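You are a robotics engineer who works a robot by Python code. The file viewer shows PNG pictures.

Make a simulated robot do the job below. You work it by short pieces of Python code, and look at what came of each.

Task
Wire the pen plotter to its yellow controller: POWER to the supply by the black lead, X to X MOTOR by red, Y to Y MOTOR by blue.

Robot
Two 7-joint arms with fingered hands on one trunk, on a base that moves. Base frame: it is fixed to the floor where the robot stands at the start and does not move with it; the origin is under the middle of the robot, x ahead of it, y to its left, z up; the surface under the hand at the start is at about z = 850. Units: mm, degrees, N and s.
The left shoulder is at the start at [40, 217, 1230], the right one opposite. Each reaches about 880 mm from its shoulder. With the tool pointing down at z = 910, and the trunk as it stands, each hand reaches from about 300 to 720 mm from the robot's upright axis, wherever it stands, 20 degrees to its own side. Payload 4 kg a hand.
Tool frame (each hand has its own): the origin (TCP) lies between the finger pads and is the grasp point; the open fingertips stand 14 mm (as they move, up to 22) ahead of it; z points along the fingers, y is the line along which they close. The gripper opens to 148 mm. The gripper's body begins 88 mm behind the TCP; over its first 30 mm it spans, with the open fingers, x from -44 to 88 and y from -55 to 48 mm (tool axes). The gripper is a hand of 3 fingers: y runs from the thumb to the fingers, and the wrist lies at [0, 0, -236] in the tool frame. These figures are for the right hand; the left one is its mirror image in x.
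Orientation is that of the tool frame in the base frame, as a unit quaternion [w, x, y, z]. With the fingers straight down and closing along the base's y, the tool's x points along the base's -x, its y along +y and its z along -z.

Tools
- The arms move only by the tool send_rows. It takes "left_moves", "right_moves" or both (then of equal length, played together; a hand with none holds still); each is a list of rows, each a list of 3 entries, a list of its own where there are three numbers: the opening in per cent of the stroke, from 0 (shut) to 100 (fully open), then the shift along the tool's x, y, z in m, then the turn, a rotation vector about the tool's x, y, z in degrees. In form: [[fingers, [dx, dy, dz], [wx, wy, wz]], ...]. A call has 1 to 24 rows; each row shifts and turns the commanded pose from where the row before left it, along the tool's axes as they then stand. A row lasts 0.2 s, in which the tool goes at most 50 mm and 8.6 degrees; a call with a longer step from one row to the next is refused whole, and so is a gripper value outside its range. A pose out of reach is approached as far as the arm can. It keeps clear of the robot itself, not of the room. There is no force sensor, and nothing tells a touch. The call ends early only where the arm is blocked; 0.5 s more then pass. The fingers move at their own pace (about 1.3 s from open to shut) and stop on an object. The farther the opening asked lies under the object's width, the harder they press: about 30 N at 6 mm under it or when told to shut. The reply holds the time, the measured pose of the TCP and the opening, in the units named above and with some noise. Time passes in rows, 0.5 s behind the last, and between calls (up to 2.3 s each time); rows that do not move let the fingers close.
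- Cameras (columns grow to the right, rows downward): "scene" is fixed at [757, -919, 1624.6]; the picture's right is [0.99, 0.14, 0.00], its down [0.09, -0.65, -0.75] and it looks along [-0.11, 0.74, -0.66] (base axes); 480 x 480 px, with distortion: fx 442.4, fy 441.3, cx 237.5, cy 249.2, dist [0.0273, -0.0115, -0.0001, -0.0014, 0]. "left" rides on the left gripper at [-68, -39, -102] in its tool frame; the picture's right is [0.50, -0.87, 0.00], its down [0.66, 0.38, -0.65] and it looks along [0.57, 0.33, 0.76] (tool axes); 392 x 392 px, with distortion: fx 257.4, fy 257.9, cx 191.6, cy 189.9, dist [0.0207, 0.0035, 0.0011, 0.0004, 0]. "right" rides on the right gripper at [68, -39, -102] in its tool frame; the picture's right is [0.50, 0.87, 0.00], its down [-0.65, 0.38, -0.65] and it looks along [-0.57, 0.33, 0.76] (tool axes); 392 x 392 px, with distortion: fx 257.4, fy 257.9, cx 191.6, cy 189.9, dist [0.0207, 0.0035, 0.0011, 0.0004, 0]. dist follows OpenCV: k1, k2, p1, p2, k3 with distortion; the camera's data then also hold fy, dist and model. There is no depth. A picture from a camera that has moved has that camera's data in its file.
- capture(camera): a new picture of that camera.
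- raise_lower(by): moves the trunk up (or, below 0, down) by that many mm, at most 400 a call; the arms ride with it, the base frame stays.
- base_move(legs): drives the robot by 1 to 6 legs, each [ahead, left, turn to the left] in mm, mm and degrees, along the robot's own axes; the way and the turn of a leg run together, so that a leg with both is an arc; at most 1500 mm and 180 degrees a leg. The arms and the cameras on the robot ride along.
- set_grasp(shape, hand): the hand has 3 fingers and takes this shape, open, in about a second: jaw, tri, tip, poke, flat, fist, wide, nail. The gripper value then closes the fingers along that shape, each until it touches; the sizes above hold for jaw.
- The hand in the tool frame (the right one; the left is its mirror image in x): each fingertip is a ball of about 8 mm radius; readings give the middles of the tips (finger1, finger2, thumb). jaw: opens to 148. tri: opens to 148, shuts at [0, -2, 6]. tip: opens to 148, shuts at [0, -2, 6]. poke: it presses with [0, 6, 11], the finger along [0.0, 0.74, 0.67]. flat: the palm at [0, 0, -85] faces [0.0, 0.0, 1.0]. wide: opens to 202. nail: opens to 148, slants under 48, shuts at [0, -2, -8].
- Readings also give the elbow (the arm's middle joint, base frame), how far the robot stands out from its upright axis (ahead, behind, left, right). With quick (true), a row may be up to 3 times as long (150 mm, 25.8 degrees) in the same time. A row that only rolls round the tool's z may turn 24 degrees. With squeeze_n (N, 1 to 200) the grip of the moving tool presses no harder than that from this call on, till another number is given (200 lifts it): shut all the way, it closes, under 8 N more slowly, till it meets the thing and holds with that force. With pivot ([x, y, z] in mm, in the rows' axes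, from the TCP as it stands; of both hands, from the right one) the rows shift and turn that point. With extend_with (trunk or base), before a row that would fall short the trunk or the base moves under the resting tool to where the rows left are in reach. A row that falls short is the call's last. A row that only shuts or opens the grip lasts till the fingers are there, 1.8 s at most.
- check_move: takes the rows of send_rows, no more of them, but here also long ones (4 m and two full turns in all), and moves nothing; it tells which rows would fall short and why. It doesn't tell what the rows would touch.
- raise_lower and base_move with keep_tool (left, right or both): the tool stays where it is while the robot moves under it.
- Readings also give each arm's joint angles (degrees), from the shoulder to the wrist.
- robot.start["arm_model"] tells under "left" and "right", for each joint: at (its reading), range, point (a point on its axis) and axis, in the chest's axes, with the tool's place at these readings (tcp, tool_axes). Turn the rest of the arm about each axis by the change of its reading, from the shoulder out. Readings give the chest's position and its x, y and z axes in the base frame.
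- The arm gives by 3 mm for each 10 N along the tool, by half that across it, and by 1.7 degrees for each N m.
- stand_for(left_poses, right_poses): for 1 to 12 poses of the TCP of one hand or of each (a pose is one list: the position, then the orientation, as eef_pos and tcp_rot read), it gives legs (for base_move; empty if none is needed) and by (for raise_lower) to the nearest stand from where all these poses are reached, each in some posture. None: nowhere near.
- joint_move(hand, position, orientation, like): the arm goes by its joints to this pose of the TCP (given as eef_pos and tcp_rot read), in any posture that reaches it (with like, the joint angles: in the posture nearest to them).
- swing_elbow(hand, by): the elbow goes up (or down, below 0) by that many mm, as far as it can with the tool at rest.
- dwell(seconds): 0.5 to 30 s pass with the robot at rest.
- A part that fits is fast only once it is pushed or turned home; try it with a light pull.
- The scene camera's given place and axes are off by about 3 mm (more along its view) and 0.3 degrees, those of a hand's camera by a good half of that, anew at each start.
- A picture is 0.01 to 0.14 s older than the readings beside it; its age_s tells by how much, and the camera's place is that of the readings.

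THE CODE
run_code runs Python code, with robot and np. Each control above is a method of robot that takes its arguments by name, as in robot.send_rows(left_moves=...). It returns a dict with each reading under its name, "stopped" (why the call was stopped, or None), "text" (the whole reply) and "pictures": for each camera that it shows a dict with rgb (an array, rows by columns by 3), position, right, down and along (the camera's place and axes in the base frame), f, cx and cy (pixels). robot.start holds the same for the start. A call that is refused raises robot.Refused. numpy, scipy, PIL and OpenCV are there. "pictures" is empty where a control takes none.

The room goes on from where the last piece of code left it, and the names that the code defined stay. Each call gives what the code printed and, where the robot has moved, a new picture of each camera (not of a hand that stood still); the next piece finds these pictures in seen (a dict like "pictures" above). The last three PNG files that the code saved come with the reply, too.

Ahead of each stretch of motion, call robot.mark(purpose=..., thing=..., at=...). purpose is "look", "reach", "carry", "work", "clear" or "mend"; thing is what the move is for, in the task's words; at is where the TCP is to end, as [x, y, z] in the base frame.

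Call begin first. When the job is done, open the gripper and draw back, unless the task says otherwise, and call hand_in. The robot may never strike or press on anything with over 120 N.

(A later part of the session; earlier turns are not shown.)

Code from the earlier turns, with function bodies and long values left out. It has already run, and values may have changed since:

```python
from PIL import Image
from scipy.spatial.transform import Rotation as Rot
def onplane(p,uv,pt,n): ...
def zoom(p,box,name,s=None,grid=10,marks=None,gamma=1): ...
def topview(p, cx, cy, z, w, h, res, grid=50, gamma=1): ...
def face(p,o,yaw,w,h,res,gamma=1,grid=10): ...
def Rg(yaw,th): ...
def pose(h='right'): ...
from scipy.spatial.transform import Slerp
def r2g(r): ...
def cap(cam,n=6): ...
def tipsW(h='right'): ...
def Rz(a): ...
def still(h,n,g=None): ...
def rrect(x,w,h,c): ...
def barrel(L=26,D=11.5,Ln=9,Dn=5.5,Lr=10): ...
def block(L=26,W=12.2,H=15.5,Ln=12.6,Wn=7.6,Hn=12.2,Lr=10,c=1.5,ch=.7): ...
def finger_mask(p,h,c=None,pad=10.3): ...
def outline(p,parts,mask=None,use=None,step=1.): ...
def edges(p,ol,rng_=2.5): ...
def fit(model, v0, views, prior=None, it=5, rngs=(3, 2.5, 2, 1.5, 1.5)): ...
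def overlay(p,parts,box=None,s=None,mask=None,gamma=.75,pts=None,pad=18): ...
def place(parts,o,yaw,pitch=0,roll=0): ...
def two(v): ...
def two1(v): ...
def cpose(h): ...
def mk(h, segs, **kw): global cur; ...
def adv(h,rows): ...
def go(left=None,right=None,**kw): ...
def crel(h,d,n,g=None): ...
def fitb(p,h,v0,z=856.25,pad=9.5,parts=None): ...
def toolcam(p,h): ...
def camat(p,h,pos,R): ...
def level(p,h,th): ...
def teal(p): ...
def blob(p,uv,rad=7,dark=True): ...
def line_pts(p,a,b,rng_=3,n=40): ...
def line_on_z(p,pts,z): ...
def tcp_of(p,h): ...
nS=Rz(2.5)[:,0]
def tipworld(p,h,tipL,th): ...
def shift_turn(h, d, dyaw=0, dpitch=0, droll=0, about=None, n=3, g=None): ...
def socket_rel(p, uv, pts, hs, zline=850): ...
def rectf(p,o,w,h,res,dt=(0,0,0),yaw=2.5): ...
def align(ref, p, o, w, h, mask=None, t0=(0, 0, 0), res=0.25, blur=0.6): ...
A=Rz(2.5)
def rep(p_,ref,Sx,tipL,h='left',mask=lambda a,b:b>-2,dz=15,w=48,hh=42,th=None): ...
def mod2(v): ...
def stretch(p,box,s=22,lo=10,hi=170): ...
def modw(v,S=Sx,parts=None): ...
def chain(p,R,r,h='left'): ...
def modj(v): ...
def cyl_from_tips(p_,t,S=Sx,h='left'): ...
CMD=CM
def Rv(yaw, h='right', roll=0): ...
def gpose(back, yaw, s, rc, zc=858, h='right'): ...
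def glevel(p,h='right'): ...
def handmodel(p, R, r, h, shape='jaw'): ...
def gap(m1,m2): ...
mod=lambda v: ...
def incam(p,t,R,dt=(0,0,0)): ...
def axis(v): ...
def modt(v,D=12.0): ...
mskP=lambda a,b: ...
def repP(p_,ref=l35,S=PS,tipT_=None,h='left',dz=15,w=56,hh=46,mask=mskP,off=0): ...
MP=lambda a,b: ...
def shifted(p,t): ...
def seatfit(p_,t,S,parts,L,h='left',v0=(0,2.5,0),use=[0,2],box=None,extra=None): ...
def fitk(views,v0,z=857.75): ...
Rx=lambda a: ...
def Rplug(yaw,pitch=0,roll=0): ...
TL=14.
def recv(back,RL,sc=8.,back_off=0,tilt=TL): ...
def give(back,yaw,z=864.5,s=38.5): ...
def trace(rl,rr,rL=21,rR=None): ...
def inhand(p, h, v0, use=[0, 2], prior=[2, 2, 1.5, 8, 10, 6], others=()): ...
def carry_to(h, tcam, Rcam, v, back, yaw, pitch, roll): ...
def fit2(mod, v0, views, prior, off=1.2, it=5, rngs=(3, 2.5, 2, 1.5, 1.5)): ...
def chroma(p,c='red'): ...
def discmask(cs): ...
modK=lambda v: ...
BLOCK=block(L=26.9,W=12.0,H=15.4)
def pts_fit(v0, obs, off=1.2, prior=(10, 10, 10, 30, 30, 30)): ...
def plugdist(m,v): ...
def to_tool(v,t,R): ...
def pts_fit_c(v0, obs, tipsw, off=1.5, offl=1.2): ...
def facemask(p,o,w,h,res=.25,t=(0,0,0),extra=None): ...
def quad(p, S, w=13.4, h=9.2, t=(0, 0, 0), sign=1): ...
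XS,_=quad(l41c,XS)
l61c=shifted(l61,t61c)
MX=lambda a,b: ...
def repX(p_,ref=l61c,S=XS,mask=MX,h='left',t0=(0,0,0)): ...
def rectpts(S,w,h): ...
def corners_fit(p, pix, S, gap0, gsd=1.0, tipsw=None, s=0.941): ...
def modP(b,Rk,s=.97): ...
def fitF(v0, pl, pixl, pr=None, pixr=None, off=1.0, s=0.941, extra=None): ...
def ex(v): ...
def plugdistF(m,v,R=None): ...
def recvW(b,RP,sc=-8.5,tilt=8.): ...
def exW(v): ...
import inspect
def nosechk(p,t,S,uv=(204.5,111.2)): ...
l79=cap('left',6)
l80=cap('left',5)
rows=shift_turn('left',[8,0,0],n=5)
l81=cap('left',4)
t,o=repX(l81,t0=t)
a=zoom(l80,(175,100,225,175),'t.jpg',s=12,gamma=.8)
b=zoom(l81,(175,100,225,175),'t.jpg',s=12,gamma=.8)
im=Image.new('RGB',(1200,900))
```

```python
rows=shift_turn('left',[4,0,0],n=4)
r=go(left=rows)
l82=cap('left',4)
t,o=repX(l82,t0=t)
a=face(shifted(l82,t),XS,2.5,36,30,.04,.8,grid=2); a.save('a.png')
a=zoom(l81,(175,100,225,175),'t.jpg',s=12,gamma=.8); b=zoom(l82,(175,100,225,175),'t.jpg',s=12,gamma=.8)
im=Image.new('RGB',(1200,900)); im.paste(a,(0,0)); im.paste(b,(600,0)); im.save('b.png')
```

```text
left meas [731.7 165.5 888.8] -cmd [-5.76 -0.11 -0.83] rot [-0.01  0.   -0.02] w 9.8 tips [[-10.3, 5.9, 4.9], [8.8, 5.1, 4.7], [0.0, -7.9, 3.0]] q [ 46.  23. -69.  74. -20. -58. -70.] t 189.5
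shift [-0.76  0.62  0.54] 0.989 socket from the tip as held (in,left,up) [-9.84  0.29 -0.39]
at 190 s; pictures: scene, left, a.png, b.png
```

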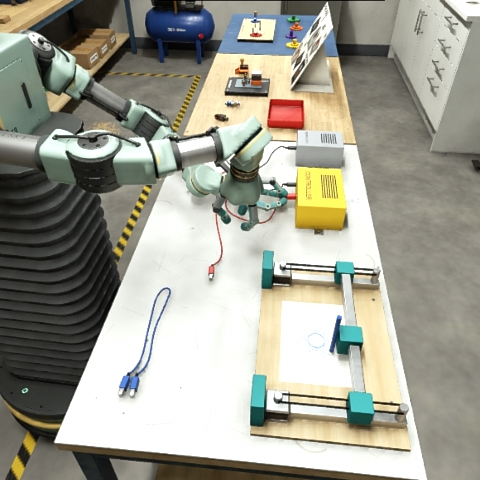

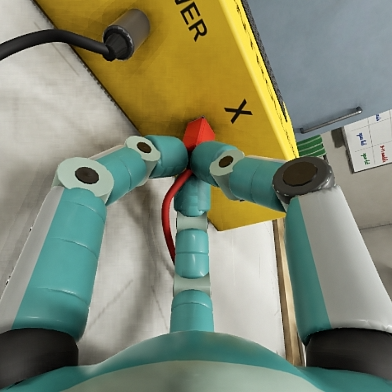

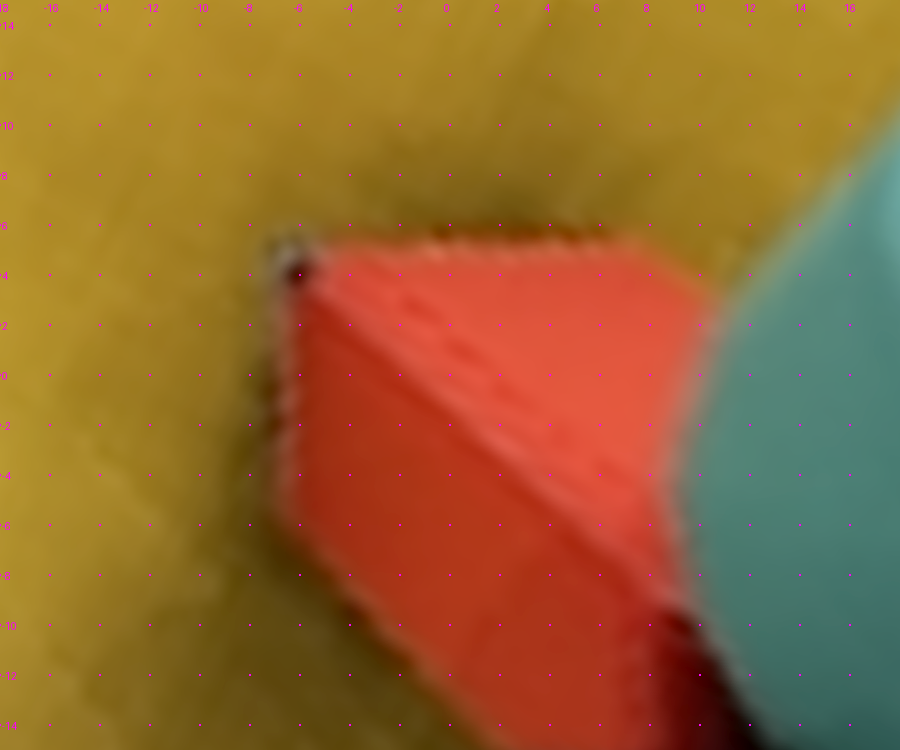

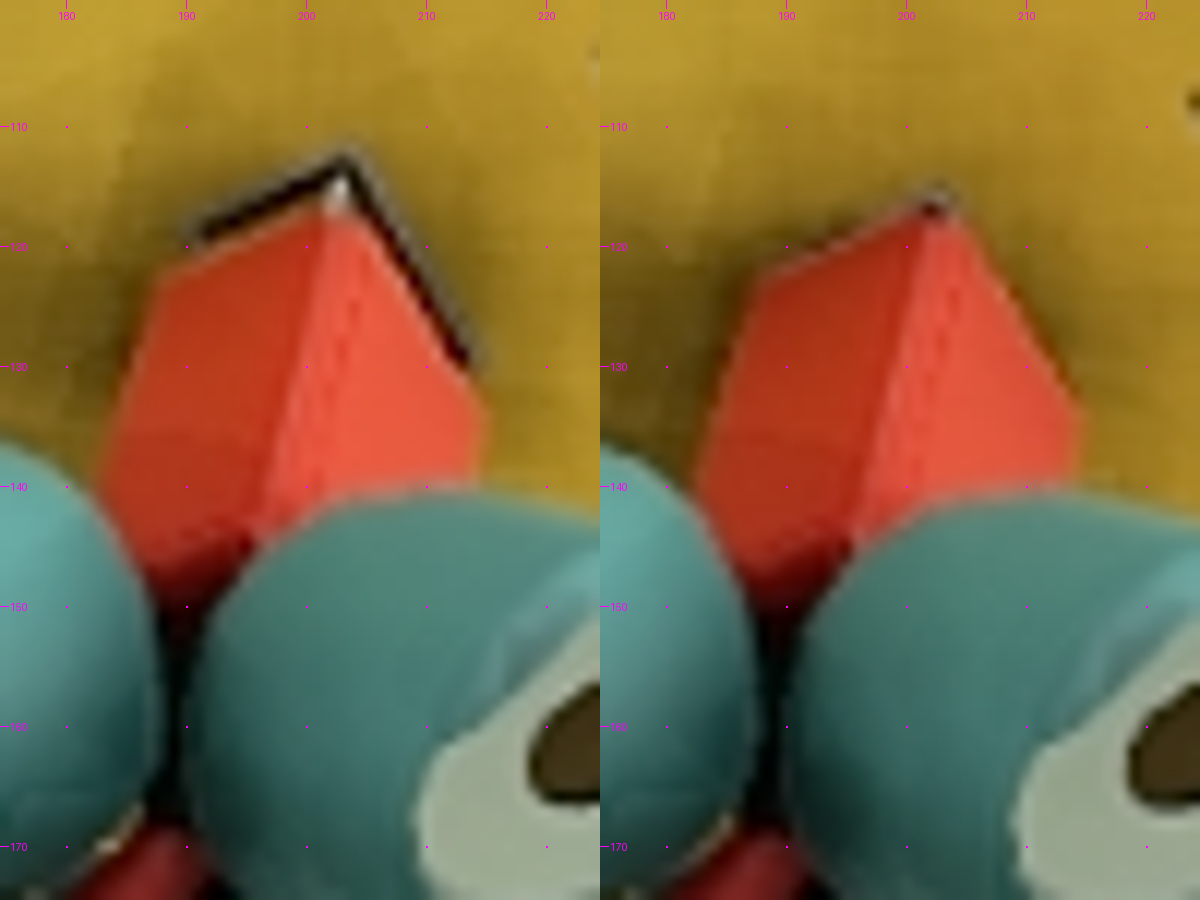

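```python
rows=shift_turn('left',[5,0,0],n=4)
r=go(left=rows)
l83=cap('left',4)
t,o=repX(l83,t0=t)
a=face(shifted(l83,t),XS,2.5,36,30,.04,.8,grid=2); a.save('a.png')
a=zoom(l82,(175,100,225,175),'t.jpg',s=12,gamma=.8); b=zoom(l83,(175,100,225,175),'t.jpg',s=12,gamma=.8)
im=Image.new('RGB',(1200,900)); im.paste(a,(0,0)); im.paste(b,(600,0)); im.save('b.png')
```

```text
left meas [732.2 165.8 888.9] -cmd [-10.25  -0.03  -0.73] rot [-0.07  0.06 -0.07] w 9.7 tips [[-10.3, 5.9, 4.9], [8.9, 5.5, 4.8], [0.0, -7.9, 3.0]] q [ 46.  23. -69.  74. -20. -58. -70.] t 190.5
shift [-1.95  1.8   0.44] 0.989 socket from the tip as held (in,left,up) [-10.32   0.07  -0.41]
at 191 s; pictures: scene, a.png, b.png
```

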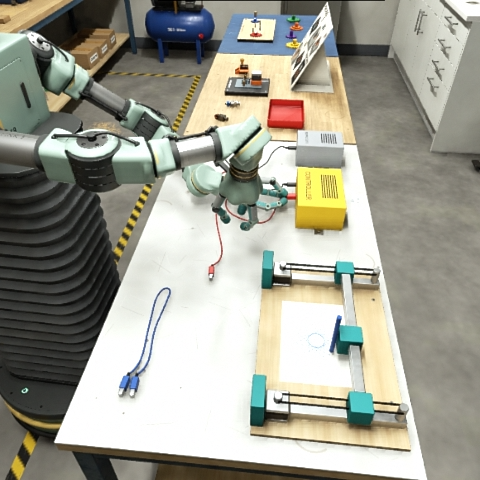

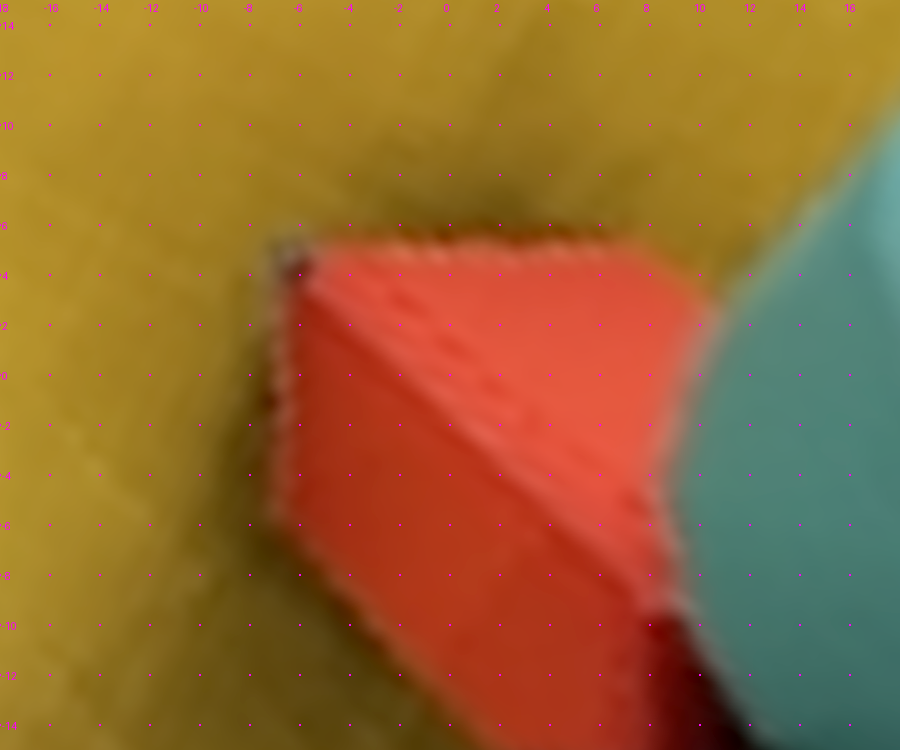

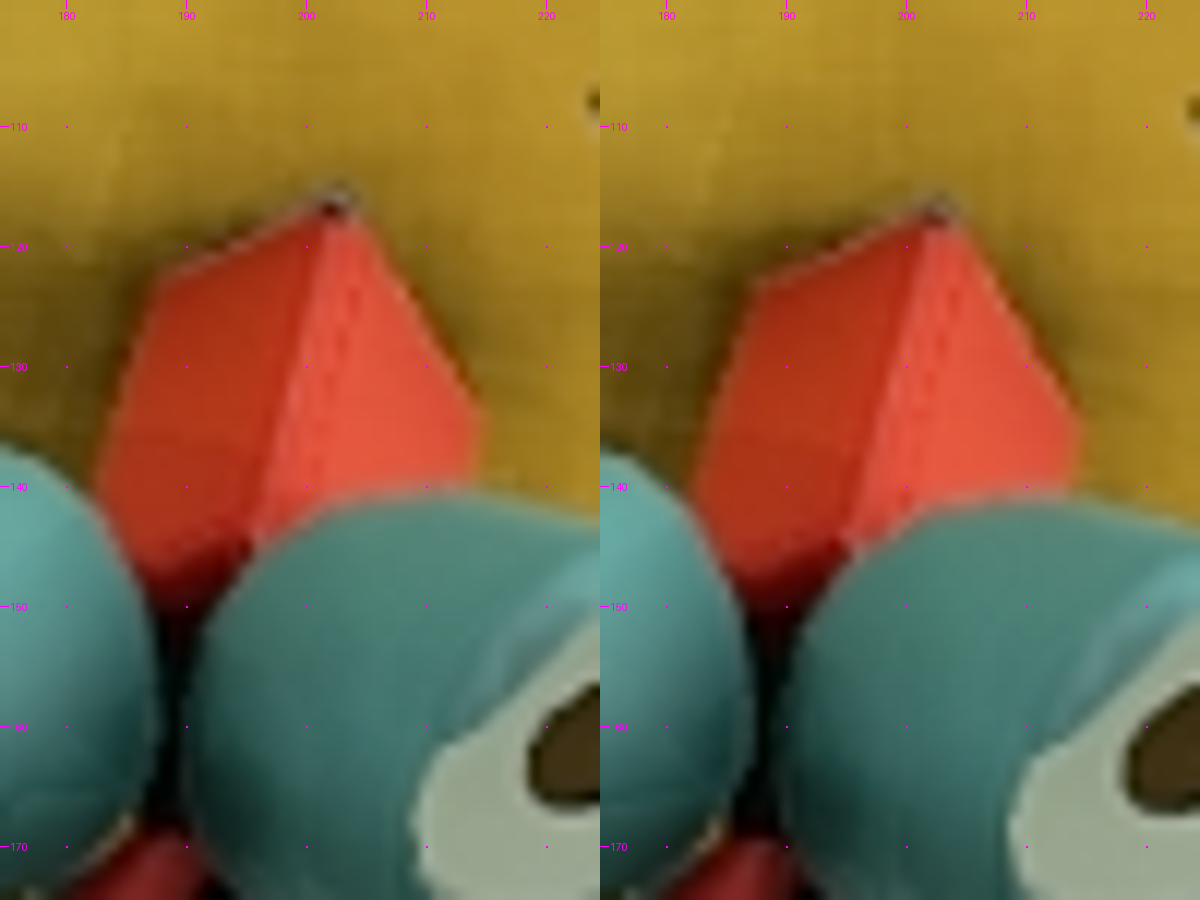

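```python
rows=shift_turn('left',[-12.2,0,0],n=5)
r=go(left=rows)
l84=cap('left',4)
t,o=repX(l84,t0=t)
a=face(shifted(l83,np.array([-1.95,1.8,.44])),XS,2.5,30,30,.04,.8,grid=2); b=face(shifted(l84,t),XS,2.5,30,30,.04,.8,grid=2)
im=Image.new('RGB',(1500,750)); im.paste(a,(0,0)); im.paste(b,(750,0)); im.save('b.png')
```

```text
left meas [731.4 165.8 889.5] -cmd [ 1.13  0.5  -0.13] rot [ 0.06 -0.29  0.03] w 9.1 tips [[-10.3, 5.9, 4.9], [8.7, 5.3, 4.5], [0.5, -8.3, 3.4]] q [ 45.  24. -69.  76. -20. -59. -70.] t 192.1
shift [-1.62  1.42  0.04] 0.987 socket from the tip as held (in,left,up) [-9.65 -0.25 -0.98]
at 192 s; pictures: scene, right, b.png
```

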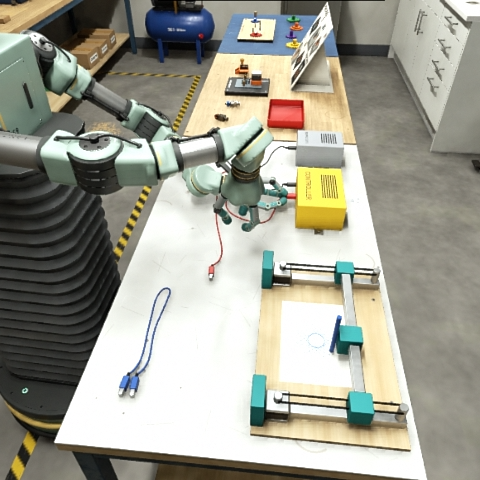

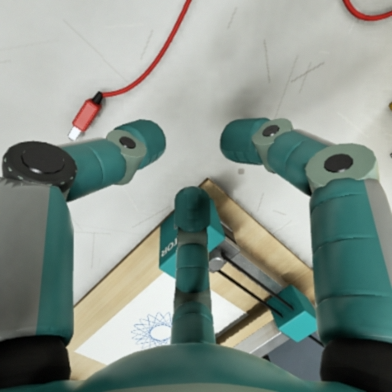

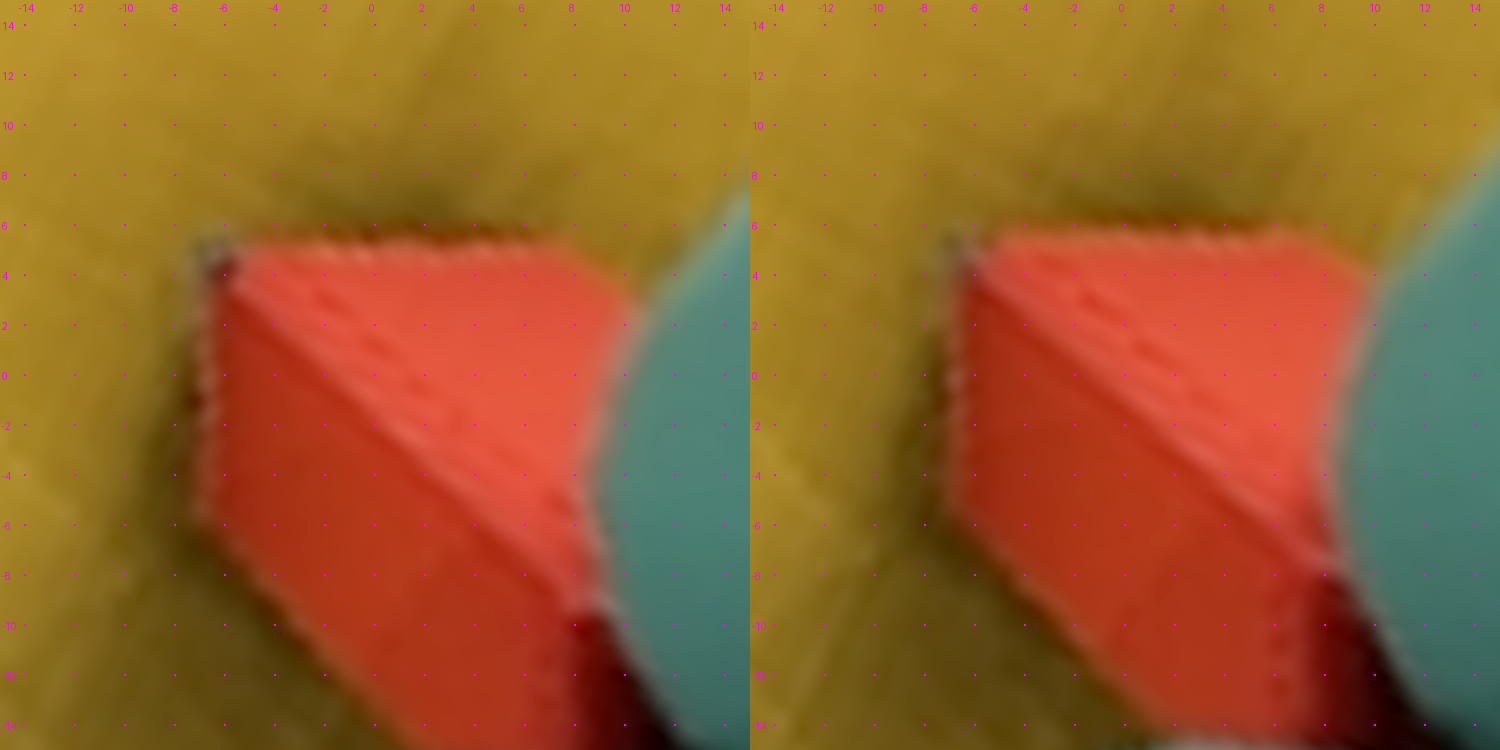

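```python
r65=cap('right',6); s0=cap('scene',8)
vA=fitk([(r65,teal(r65),None)],[576,-130,-83])
overlay(r65,modK(vA),s=12,pad=22).save('a.png')
topview(s0,620,-150,852,900,480,.7,grid=50).save('b.png')
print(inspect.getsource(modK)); print(TL)
```

```text
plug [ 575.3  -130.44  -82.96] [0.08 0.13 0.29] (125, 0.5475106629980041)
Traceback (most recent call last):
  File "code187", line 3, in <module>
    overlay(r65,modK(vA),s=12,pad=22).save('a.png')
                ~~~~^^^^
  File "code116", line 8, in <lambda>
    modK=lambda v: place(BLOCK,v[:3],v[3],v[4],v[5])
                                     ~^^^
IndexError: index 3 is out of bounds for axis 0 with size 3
at 192 s; pictures: none, as the robot has not moved
```

```python
overlay(r65,modK([vA[0],vA[1],857.75,vA[2],0,0]),s=12,pad=22).save('a.png')
topview(s0,620,-150,852,900,480,.7,grid=50).save('b.png')
print(TL, [ (X.min(0),X.max(0)) for X in BLOCK])
```

```text
14.0 [(array([ 0. , -6. , -7.7]), array([26.9,  6. ,  7.7])), (array([26.9, -3.8, -6.1]), array([39.5,  3.8,  6.1])), (array([-10. ,  -3.4,  -3.4]), array([0. , 3.4, 3.4]))]
at 192 s; pictures: a.png, b.png
```

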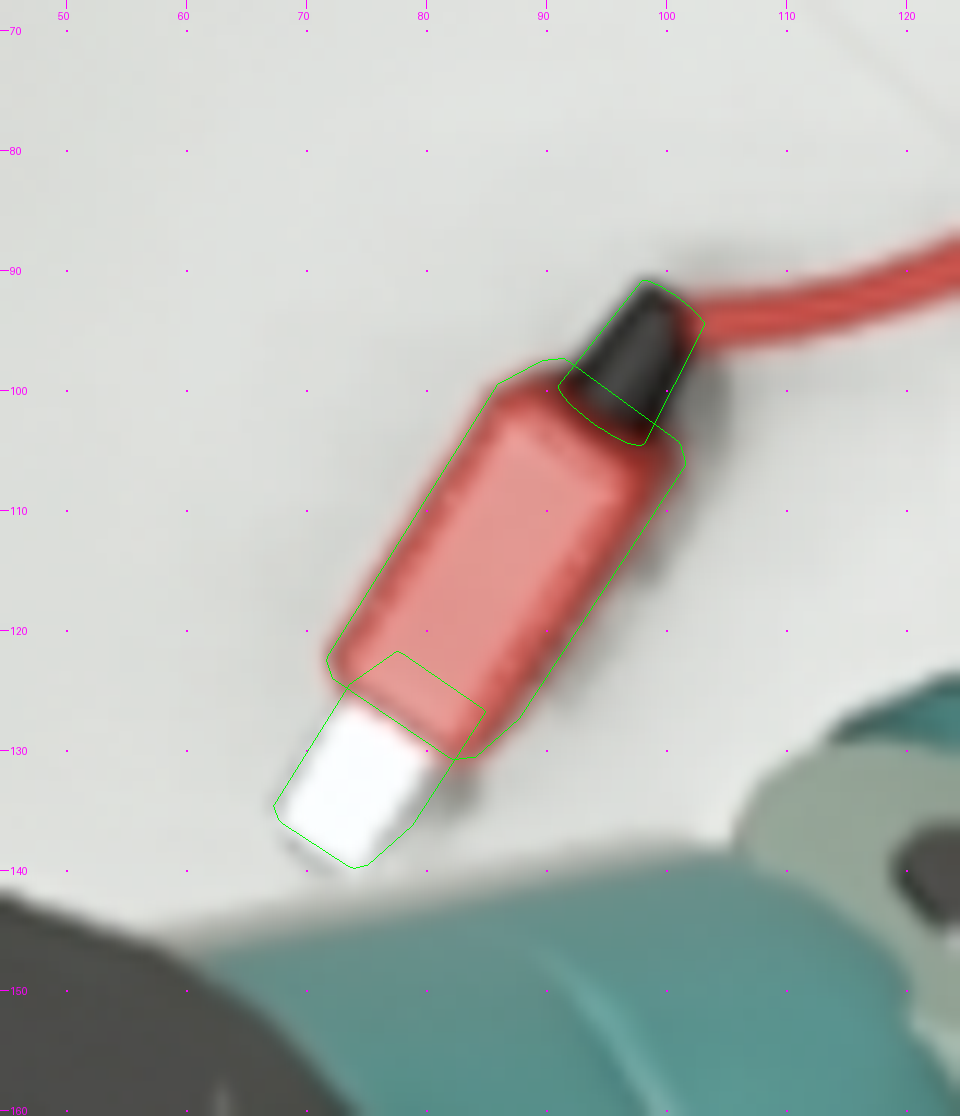

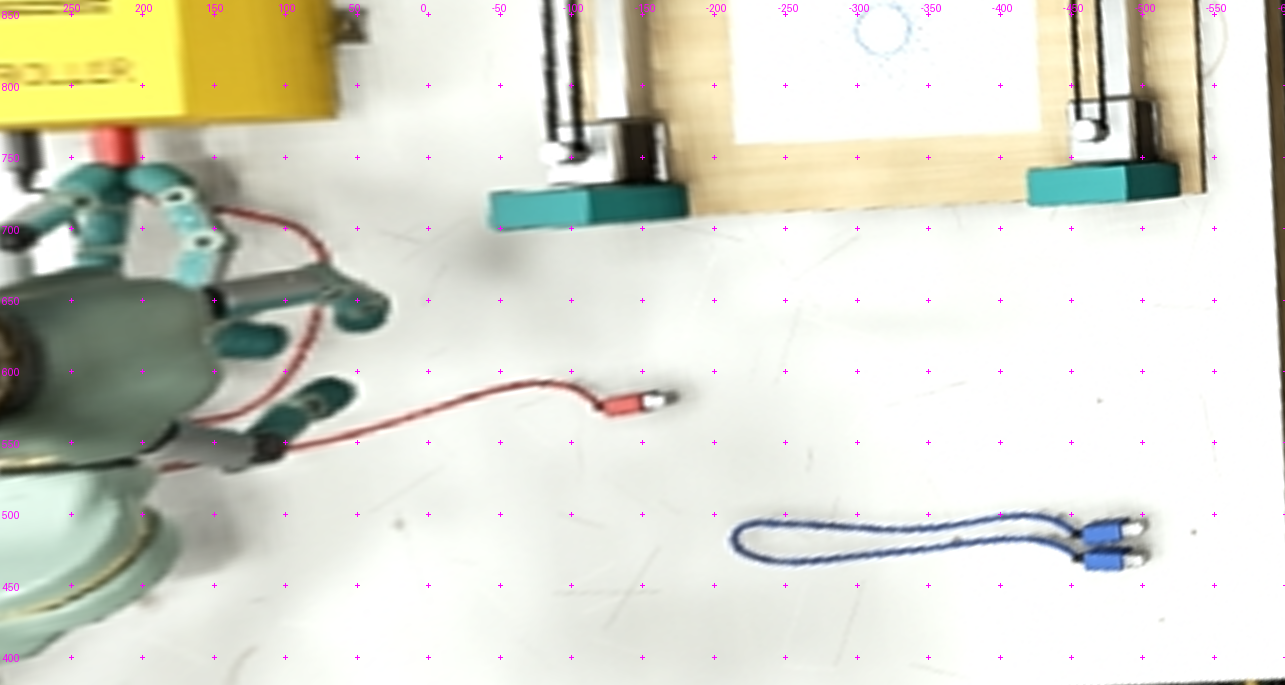

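```python
pl,Rl=cpose('left')
bH=np.array([596,-66,958.]); RLh=Rplug(-56,0,0)
pW,RW=recvW(bH,RLh@Rx(90),sc=-8.5-50,tilt=8)
print(pW)
Rm=Slerp([0,1],Rot.from_matrix([Rl,RW]))
rl=mk('left',[dict(wps=[(pl+1.2*nS,Rl,r2g(22))],n=1,ease=False),dict(wps=[(pl-16*nS+[0,0,9],Rl,r2g(24)),(pl-55*nS+[0,-8,45],Rm(.13).as_matrix(),r2g(22)),(pW,RW,r2g(19))],n=19)])
pg,Rgv=give(vA,vA[2],z=885,s=38.3)
rr=still('right',3)+mk('right',[[(pg+[8,10,45],Slerp([0,1],Rot.from_matrix([CMD['right'][1],Rgv]))(.8).as_matrix(),r2g(19)),(pg,Rgv,r2g(19))]],n=17)
print(len(rl),len(rr),max(np.linalg.norm(x[2]) for x in rl))
print(robot.check_move(left_moves=rl,right_moves=rr)['text'])
trace(rl,rr)
```

```text
[559.27 -13.04 958.  ]
20 20 5.965952835315968
every row is in reach
left fingertips at the last pose, as now bent (base frame): [[567.0, -13.0, 968.0], [567.0, -14.0, 949.0], [556.0, -21.0, 957.0]]
right fingertips at the last pose, as now bent (base frame): [[599.0, -153.0, 879.0], [583.0, -191.0, 879.0], [558.0, -158.0, 879.0]]
[731. 165. 890.] [638. -88. 989.] [(('pal', 'f10'), np.float64(188.1))] low 860.0 969.0
[716. 165. 897.] [638. -88. 989.] [(('pal', 'f10'), np.float64(185.9))] low 868.0 969.0
[695. 162. 916.] [638. -88. 989.] [(('pal', 'f10'), np.float64(187.2))] low 882.0 969.0
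[680. 157. 932.] [635. -92. 989.] [(('f22', 'f10'), np.float64(186.2))] low 888.0 969.0
[668. 151. 937.] [630. -99. 988.] [(('th2', 'f12'), np.float64(186.4))] low 883.0 968.0
[656. 145. 940.] [ 626. -105.  987.] [(('th2', 'f12'), np.float64(185.6))] low 878.0 967.0
[645. 138. 943.] [ 621. -112.  984.] [(('th2', 'f12'), np.float64(184.8))] low 874.0 965.0
[634. 130. 945.] [ 617. -118.  980.] [(('th1', 'f12'), np.float64(183.6))] low 870.0 962.0
[623. 121. 948.] [ 613. -124.  976.] [(('th0', 'f12'), np.float64(180.3))] low 867.0 958.0
[613. 112. 950.] [ 609. -130.  972.] [(('th2', 'cam'), np.float64(172.8))] low 865.0 954.0
[603. 102. 952.] [ 605. -135.  966.] [(('th2', 'cam'), np.float64(163.9))] low 864.0 949.0
[594.  92. 953.] [ 602. -140.  960.] [(('th2', 'cam'), np.float64(155.0))] low 864.0 943.0
[586.  80. 954.] [ 598. -145.  954.] [(('th0', 'cam'), np.float64(144.8))] low 865.0 937.0
[579.  68. 955.] [ 595. -149.  947.] [(('th0', 'cam'), np.float64(132.6))] low 867.0 931.0
[573.  55. 956.] [ 592. -153.  940.] [(('th0', 'cam'), np.float64(120.2))] low 870.0 924.0
[568.  41. 957.] [ 589. -157.  932.] [(('th0', 'cam'), np.float64(107.1))] low 874.0 916.0
[564.  27. 958.] [ 586. -161.  923.] [(('th0', 'cam'), np.float64(91.4))] low 879.0 907.0
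[561.  12. 958.] [ 583. -164.  909.] [(('th0', 'cam'), np.float64(72.3))] low 885.0 894.0
[559.  -5. 958.] [ 581. -167.  893.] [(('th0', 'cam'), np.float64(51.6))] low 892.0 878.0
[559. -13. 958.] [ 580. -168.  885.] [(('th0', 'cam'), np.float64(41.3))] low 896.0 870.0
at 192 s; pictures: scene
```

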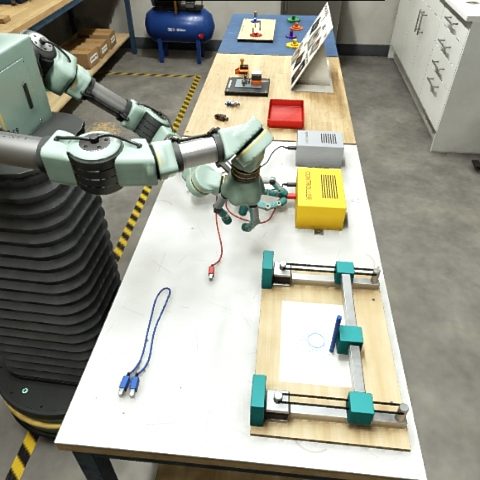

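```python
def Rrl(yaw,roll,th=82,pitch=0): return Rplug(yaw,pitch,roll)@Rg(0,th)
w=[(pl-16*nS+[0,0,9],Rl,r2g(24)),(pl-55*nS+[0,-8,45],Rrl(-2,8,80),r2g(23)),([622,115,952],Rrl(-20,36),r2g(21)),([580,52,958],Rrl(-40,66),r2g(20)),(pW,RW,r2g(19))]
rl=mk('left',[dict(wps=[(pl+1.2*nS,Rl,r2g(22))],n=1,ease=False),dict(wps=w,n=19)])
rl=[rl[0][:1]+[[0,0,0],[0,0,0]]]+rl
rr=still('right',4)+rr[3:]
print(len(rl),len(rr),max(np.linalg.norm(x[2]) for x in rl))
print(robot.check_move(left_moves=rl,right_moves=rr)['text'])
trace(rl,rr)
```

```text
21 21 6.188889004028823
every row is in reach
left fingertips at the last pose, as now bent (base frame): [[568.0, -13.0, 968.0], [567.0, -14.0, 949.0], [556.0, -21.0, 958.0]]
right fingertips at the last pose, as now bent (base frame): [[599.0, -153.0, 879.0], [583.0, -191.0, 879.0], [558.0, -158.0, 879.0]]
[730. 165. 890.] [638. -88. 989.] [(('pal', 'f10'), np.float64(188.2))] low 860.0 969.0
[731. 165. 890.] [638. -88. 989.] [(('pal', 'f10'), np.float64(188.1))] low 860.0 969.0
[716. 165. 898.] [638. -88. 989.] [(('pal', 'f10'), np.float64(185.9))] low 868.0 969.0
[688. 159. 924.] [638. -88. 989.] [(('f22', 'f10'), np.float64(182.4))] low 891.0 969.0
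[670. 152. 937.] [635. -92. 989.] [(('f22', 'f10'), np.float64(179.6))] low 901.0 969.0
[657. 146. 942.] [630. -99. 988.] [(('th2', 'f12'), np.float64(179.3))] low 903.0 968.0
[647. 139. 946.] [ 626. -105.  987.] [(('th2', 'f12'), np.float64(177.4))] low 903.0 967.0
[638. 131. 948.] [ 621. -112.  984.] [(('th2', 'f12'), np.float64(175.5))] low 902.0 965.0
[630. 124. 950.] [ 617. -118.  980.] [(('th2', 'f12'), np.float64(173.6))] low 902.0 962.0
[622. 115. 952.] [ 613. -124.  976.] [(('th2', 'cam'), np.float64(169.0))] low 901.0 958.0
[614. 106. 953.] [ 609. -130.  972.] [(('th2', 'cam'), np.float64(159.8))] low 901.0 954.0
[606.  96. 955.] [ 605. -135.  966.] [(('th2', 'cam'), np.float64(150.4))] low 900.0 949.0
[599.  85. 956.] [ 602. -140.  960.] [(('th2', 'cam'), np.float64(141.0))] low 900.0 943.0
[591.  74. 957.] [ 598. -145.  954.] [(('th2', 'cam'), np.float64(131.9))] low 901.0 937.0
[585.  62. 958.] [ 595. -149.  947.] [(('th1', 'cam'), np.float64(123.2))] low 901.0 931.0
[579.  50. 958.] [ 592. -153.  940.] [(('th1', 'cam'), np.float64(112.1))] low 902.0 924.0
[574.  37. 958.] [ 589. -157.  932.] [(('th0', 'cam'), np.float64(100.9))] low 902.0 916.0
[569.  24. 958.] [ 586. -161.  923.] [(('th0', 'cam'), np.float64(87.9))] low 900.0 907.0
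[565.   9. 958.] [ 583. -164.  909.] [(('th0', 'cam'), np.float64(69.9))] low 897.0 894.0
[561.  -5. 958.] [ 581. -167.  893.] [(('th0', 'cam'), np.float64(50.6))] low 896.0 878.0
[559. -13. 958.] [ 580. -168.  885.] [(('th0', 'cam'), np.float64(41.3))] low 896.0 870.0
at 192 s; pictures: scene
```

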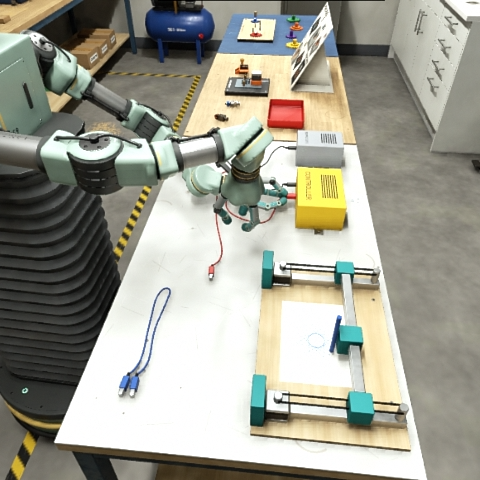

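```python
robot.mark(purpose='clear',thing='red lead plug in X',at=[688,159,924])
r=go(left=rl[:4])
l85=cap('left',6)
zoom(l85,(130,60,260,190),'a.png',s=8,gamma=.8)
t,c=align(l61c,l85,XS+[0,0,14]+10*A[:,1],70,56,MX); print(t,c)
l85c=shifted(l85,t)
overlay(l85c,modP(XS-25.7*nS,A,.955),s=14,pad=14).save('b.png')
```

```text
left meas [686.2 159.2 925.4] -cmd [-1.75 -0.2   1.8 ] rot [-0.12  0.28  0.16] w 30.2 tips [[-20.1, 12.1, 6.2], [20.1, 12.1, 5.1], [0.2, -23.8, 6.0]] q [ 44.  30. -69.  93. -11. -68. -80.] t 194.2
[-1.09  1.14  0.32] 0.9868494
at 194 s; pictures: scene, left, a.png, b.png
```

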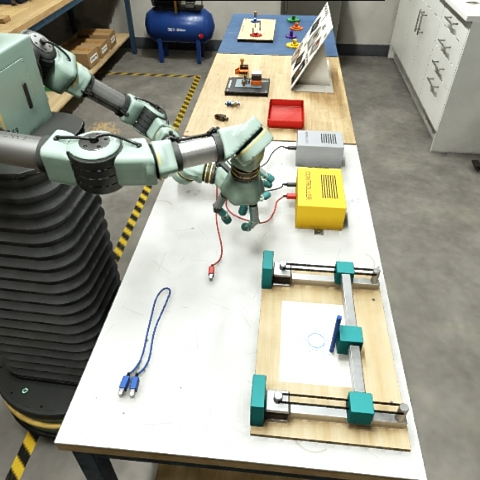

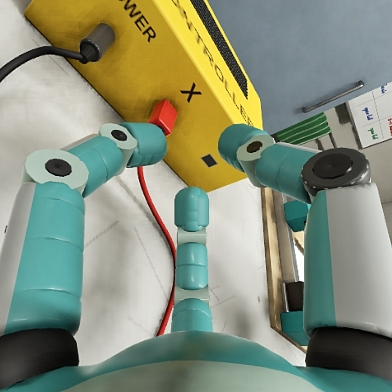

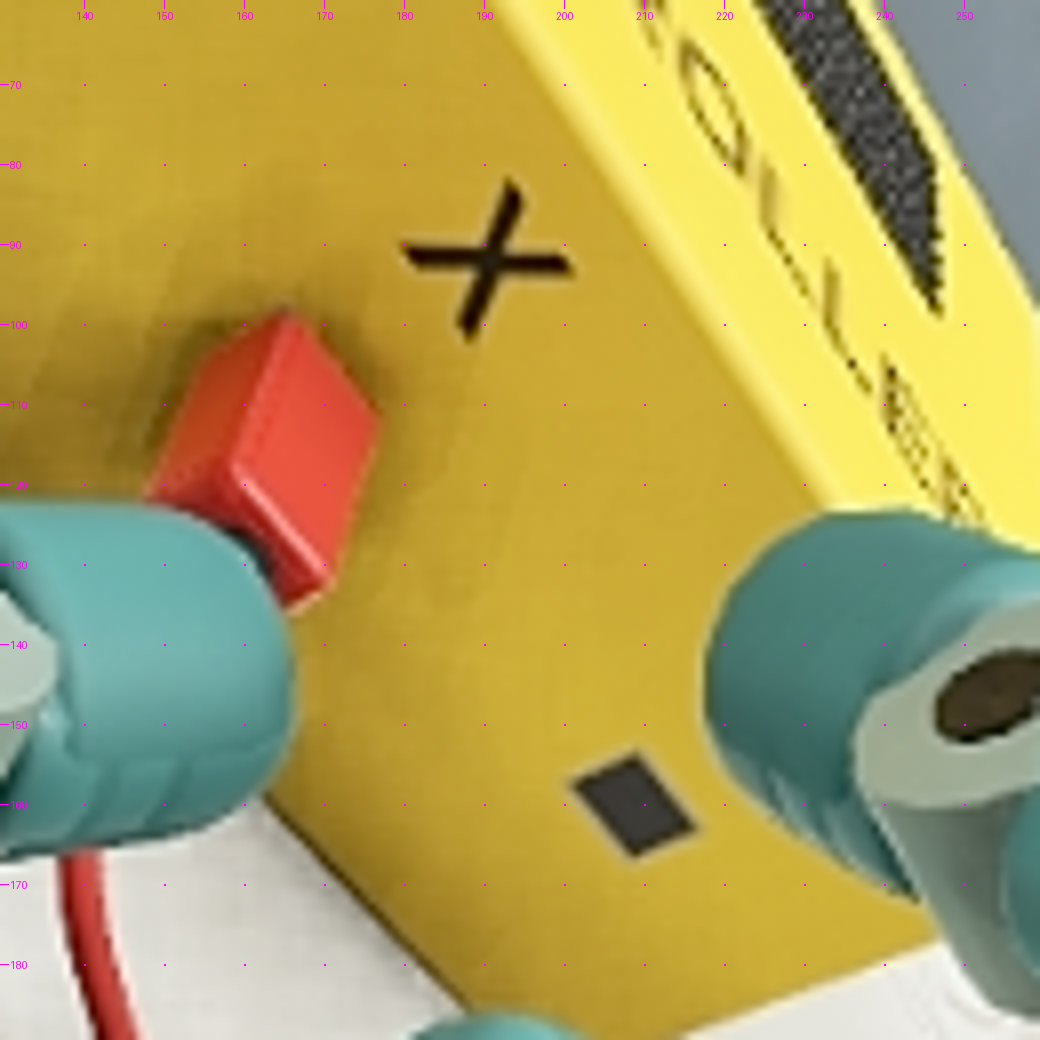

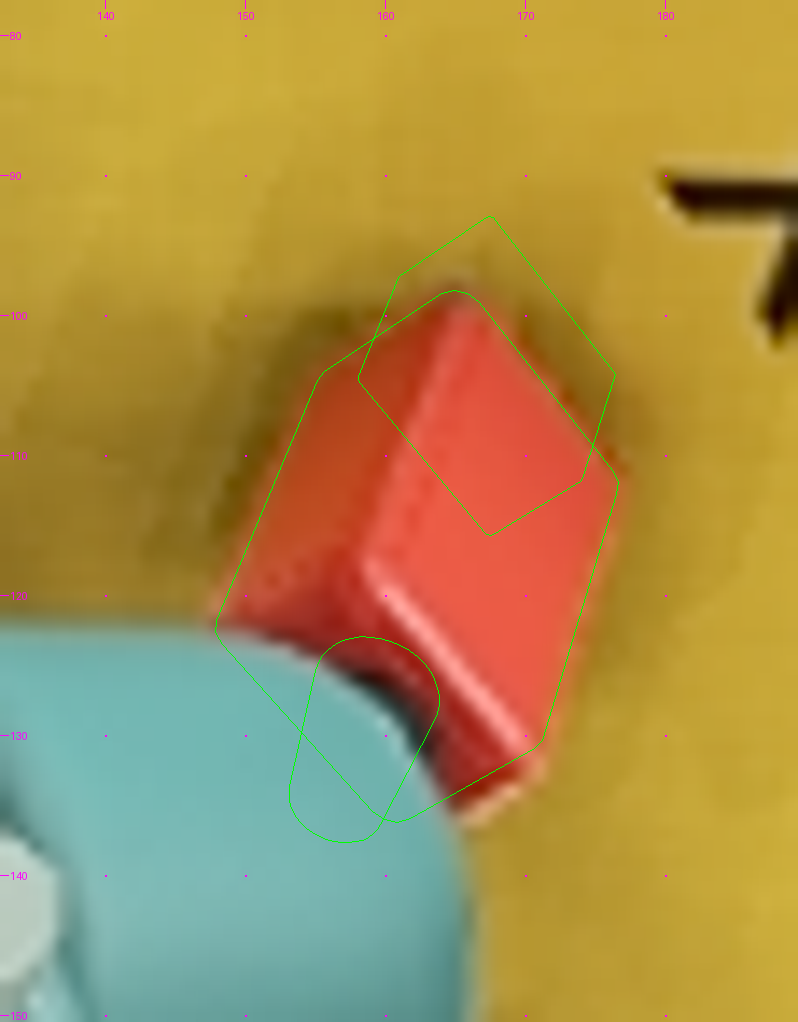

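```python
robot.mark(purpose='reach',thing='other red lead plug (for X MOTOR)',at=[580,-168,865])
r=go(left=rl[4:],right=rr[4:])
r66=cap('right',6); l86=cap('left',3)
vA=fitk([(r66,teal(r66),None)],vA)
overlay(r66,modK([vA[0],vA[1],857.75,vA[2],0,0]),s=8,pad=26).save('a.png')
tR,RR=tcp_of(r66,'right'); print(tR, give(vA,vA[2],z=865,s=38.3)[0], Rot.from_matrix(RR@Rv(vA[2]).T).as_rotvec()*57.3)
```

```text
left meas [558.7 -13.5 957.6] -cmd [-0.57 -0.46 -0.4 ] rot [ 0.   -0.    0.31] w 22.5 tips [[-16.7, 10.0, 6.3], [16.6, 8.8, 6.2], [-0.1, -19.2, 6.2]] q [  66.   34. -109.  104.  -52.  -46. -127.] t 198.7
right meas [ 580.8 -166.8  887.1] -cmd [0.81 1.65 2.1 ] rot [-0.06  0.1  -0.14] w 22.3 tips [[15.6, 8.7, 5.9], [-16.3, 8.9, 5.7], [-0.3, -19.1, 5.8]] q [ 83.  27. -98.  76. 114. -93. 100.] t 198.7
plug [ 577.94 -129.05  -82.9 ] [0.04 0.07 0.14] (228, 0.47976196277384625)
[ 580.48 -168.58  885.8 ] [ 582.67 -167.05  865.  ] [ 0.13  0.17 -0.06]
at 199 s; pictures: scene, right, left, a.png
```

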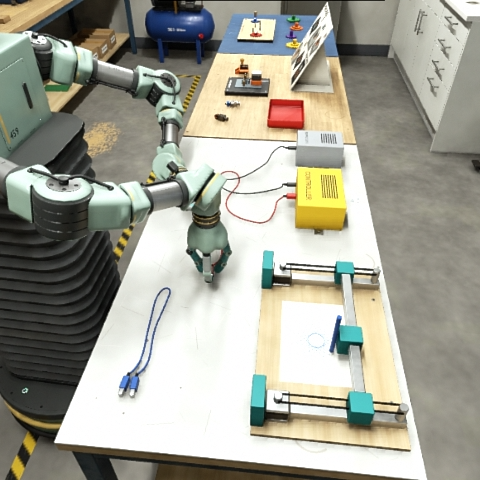

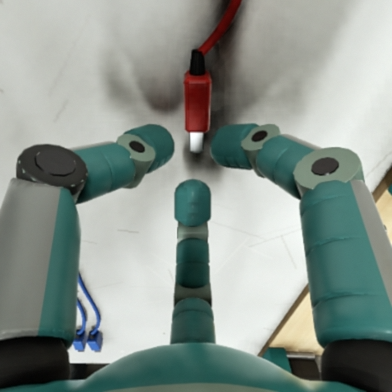

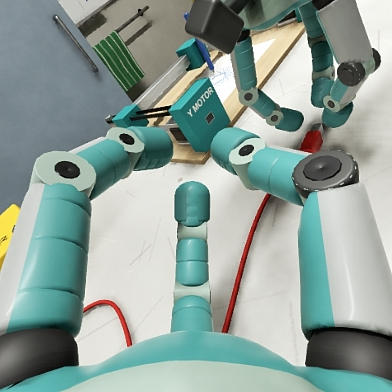

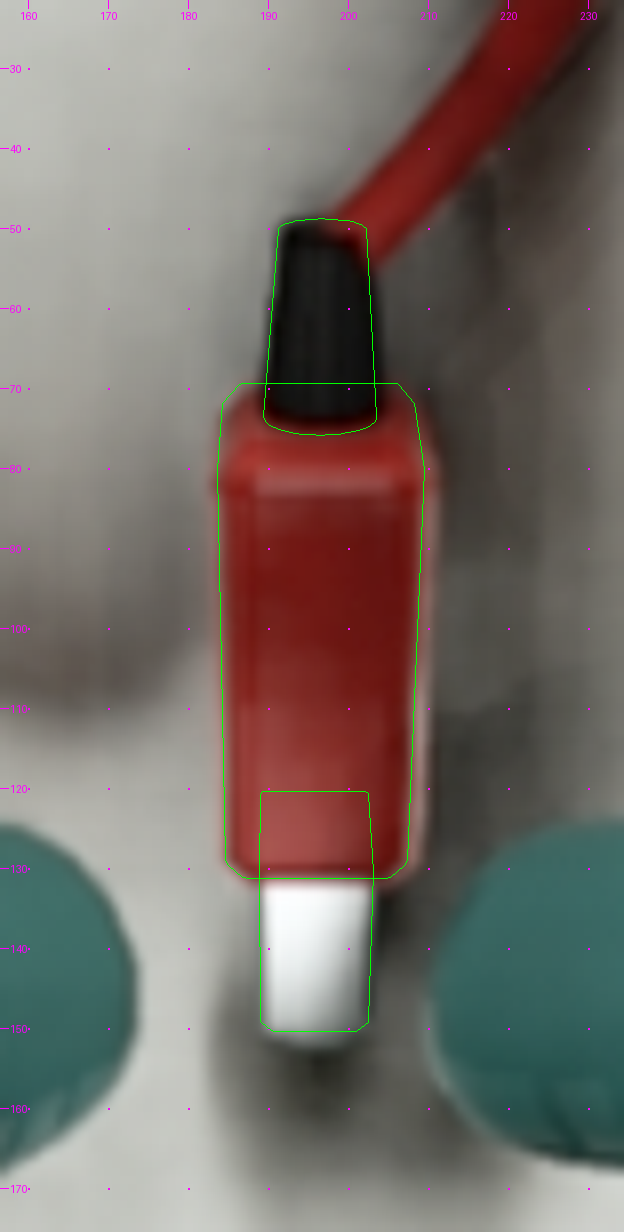

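```python
p,R=cpose('right')
rows=mk('right',[[(p+[1.6,.8,-9],Rv(vA[2]),r2g(18.5)),(p+[2.2,1.1,-21],Rv(vA[2]),r2g(16.5))]],n=4)
r=go(right=rows,squeeze_n=4.5)
r67=cap('right',4)
vA=fitk([(r67,teal(r67),None)],vA)
overlay(r67,modK([vA[0],vA[1],857.75,vA[2],0,0]),s=7,pad=30).save('a.png')
tR,RR=tcp_of(r67,'right'); print(tR, Rz(vA[2]).T@(tR-[vA[0],vA[1],0])); print((tipsW('right')-pose('right')[0]+tR-[vA[0],vA[1],0])@Rz(vA[2]))
```

```text
right meas [ 581.5 -167.4  864.8] -cmd [-0.69 -0.05  0.8 ] rot [ 0.1   0.06 -0.2 ] w 16.5 tips [[10.7, 8.7, 4.5], [-10.3, 5.9, 3.6], [0.0, -14.0, 4.8]] q [ 81.  26. -98.  73. 112. -91.  98.] t 200.0
plug [ 575.56 -126.82  -74.57] [0.05 0.06 0.18] (199, 0.5390177117990755)
[ 583.06 -165.61  864.31] [ 39.39  -3.09 864.31]
[[ 36.43  10.38 859.8 ]
 [ 51.11  -4.89 860.69]
 [ 30.66 -14.04 859.53]]
at 200 s; pictures: scene, right, left, a.png
```

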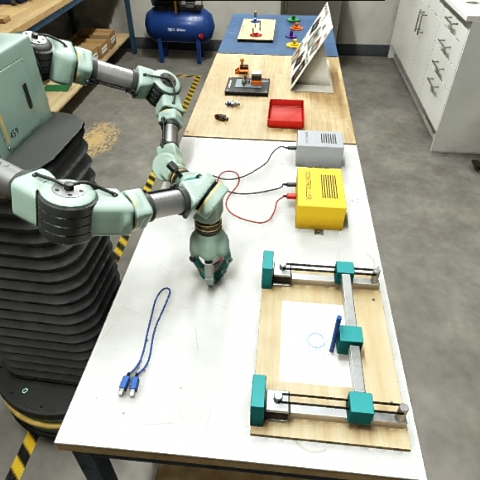

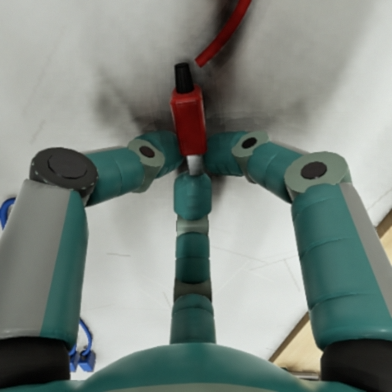

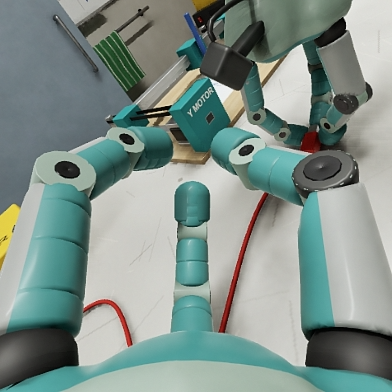

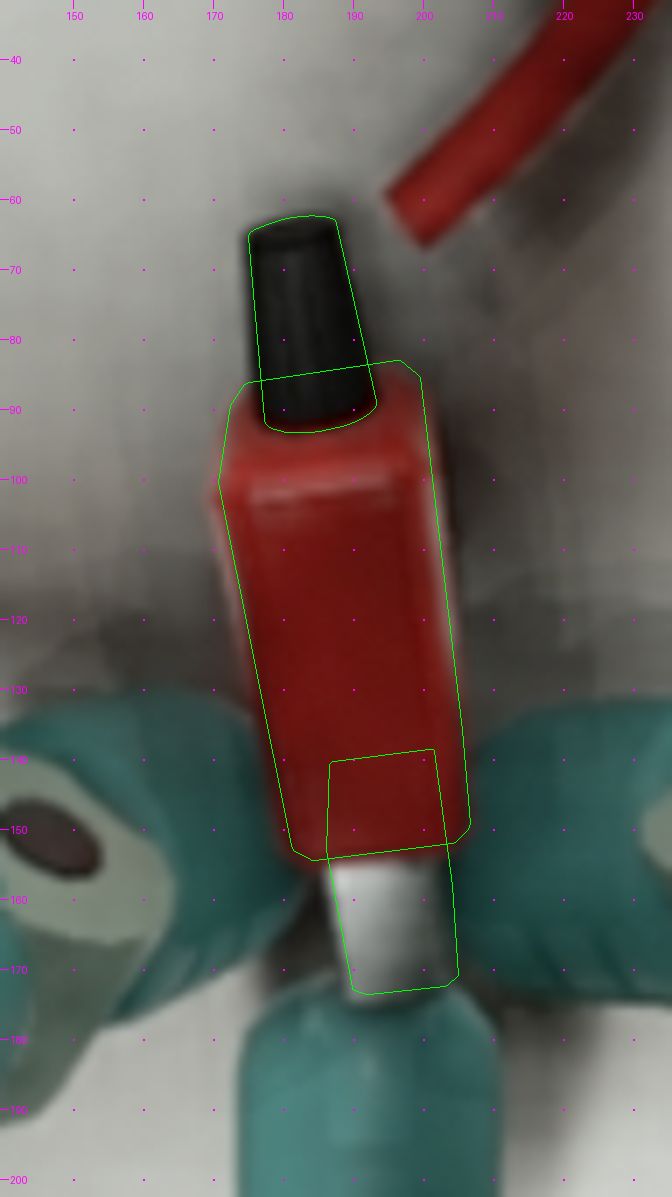

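```python
r=go(right=still('right',2,r2g(14.2)),squeeze_n=4.5)
r68=cap('right',3)
vA=fitk([(r68,teal(r68),None)],vA)
a=overlay(r67,modK([575.56,-126.82,857.75,-74.57,0,0]),box=(150,50,240,200),s=7); b=overlay(r68,modK([vA[0],vA[1],857.75,vA[2],0,0]),box=(150,50,240,200),s=7)
im=Image.new('RGB',(1260,1050)); im.paste(a,(0,0)); im.paste(b,(630,0)); im.save('a.png')
tR,RR=tcp_of(r68,'right'); print(tR, Rz(vA[2]).T@(tR-[vA[0],vA[1],0])); print((tipsW('right')-pose('right')[0]+tR-[vA[0],vA[1],0])@Rz(vA[2]))
```

```text
right meas [ 581.5 -167.5  864.8] -cmd [-0.69 -0.15  0.8 ] rot [-0.06  0.1  -0.2 ] w 12.4 tips [[9.8, 7.6, 4.8], [-7.7, 4.8, 4.0], [0.2, -11.8, 5.3]] q [ 81.  26. -98.  73. 112. -91.  98.] t 201.2
plug [ 578.79 -127.91  -78.53] [0.1  0.14 0.67] (107, 0.4543723281499477)
[ 583.02 -165.61  864.61] [ 37.79  -3.35 864.61]
[[ 34.04   8.46 859.78]
 [ 46.86  -3.77 860.62]
 [ 30.94 -12.96 859.32]]
at 201 s; pictures: scene, a.png
```

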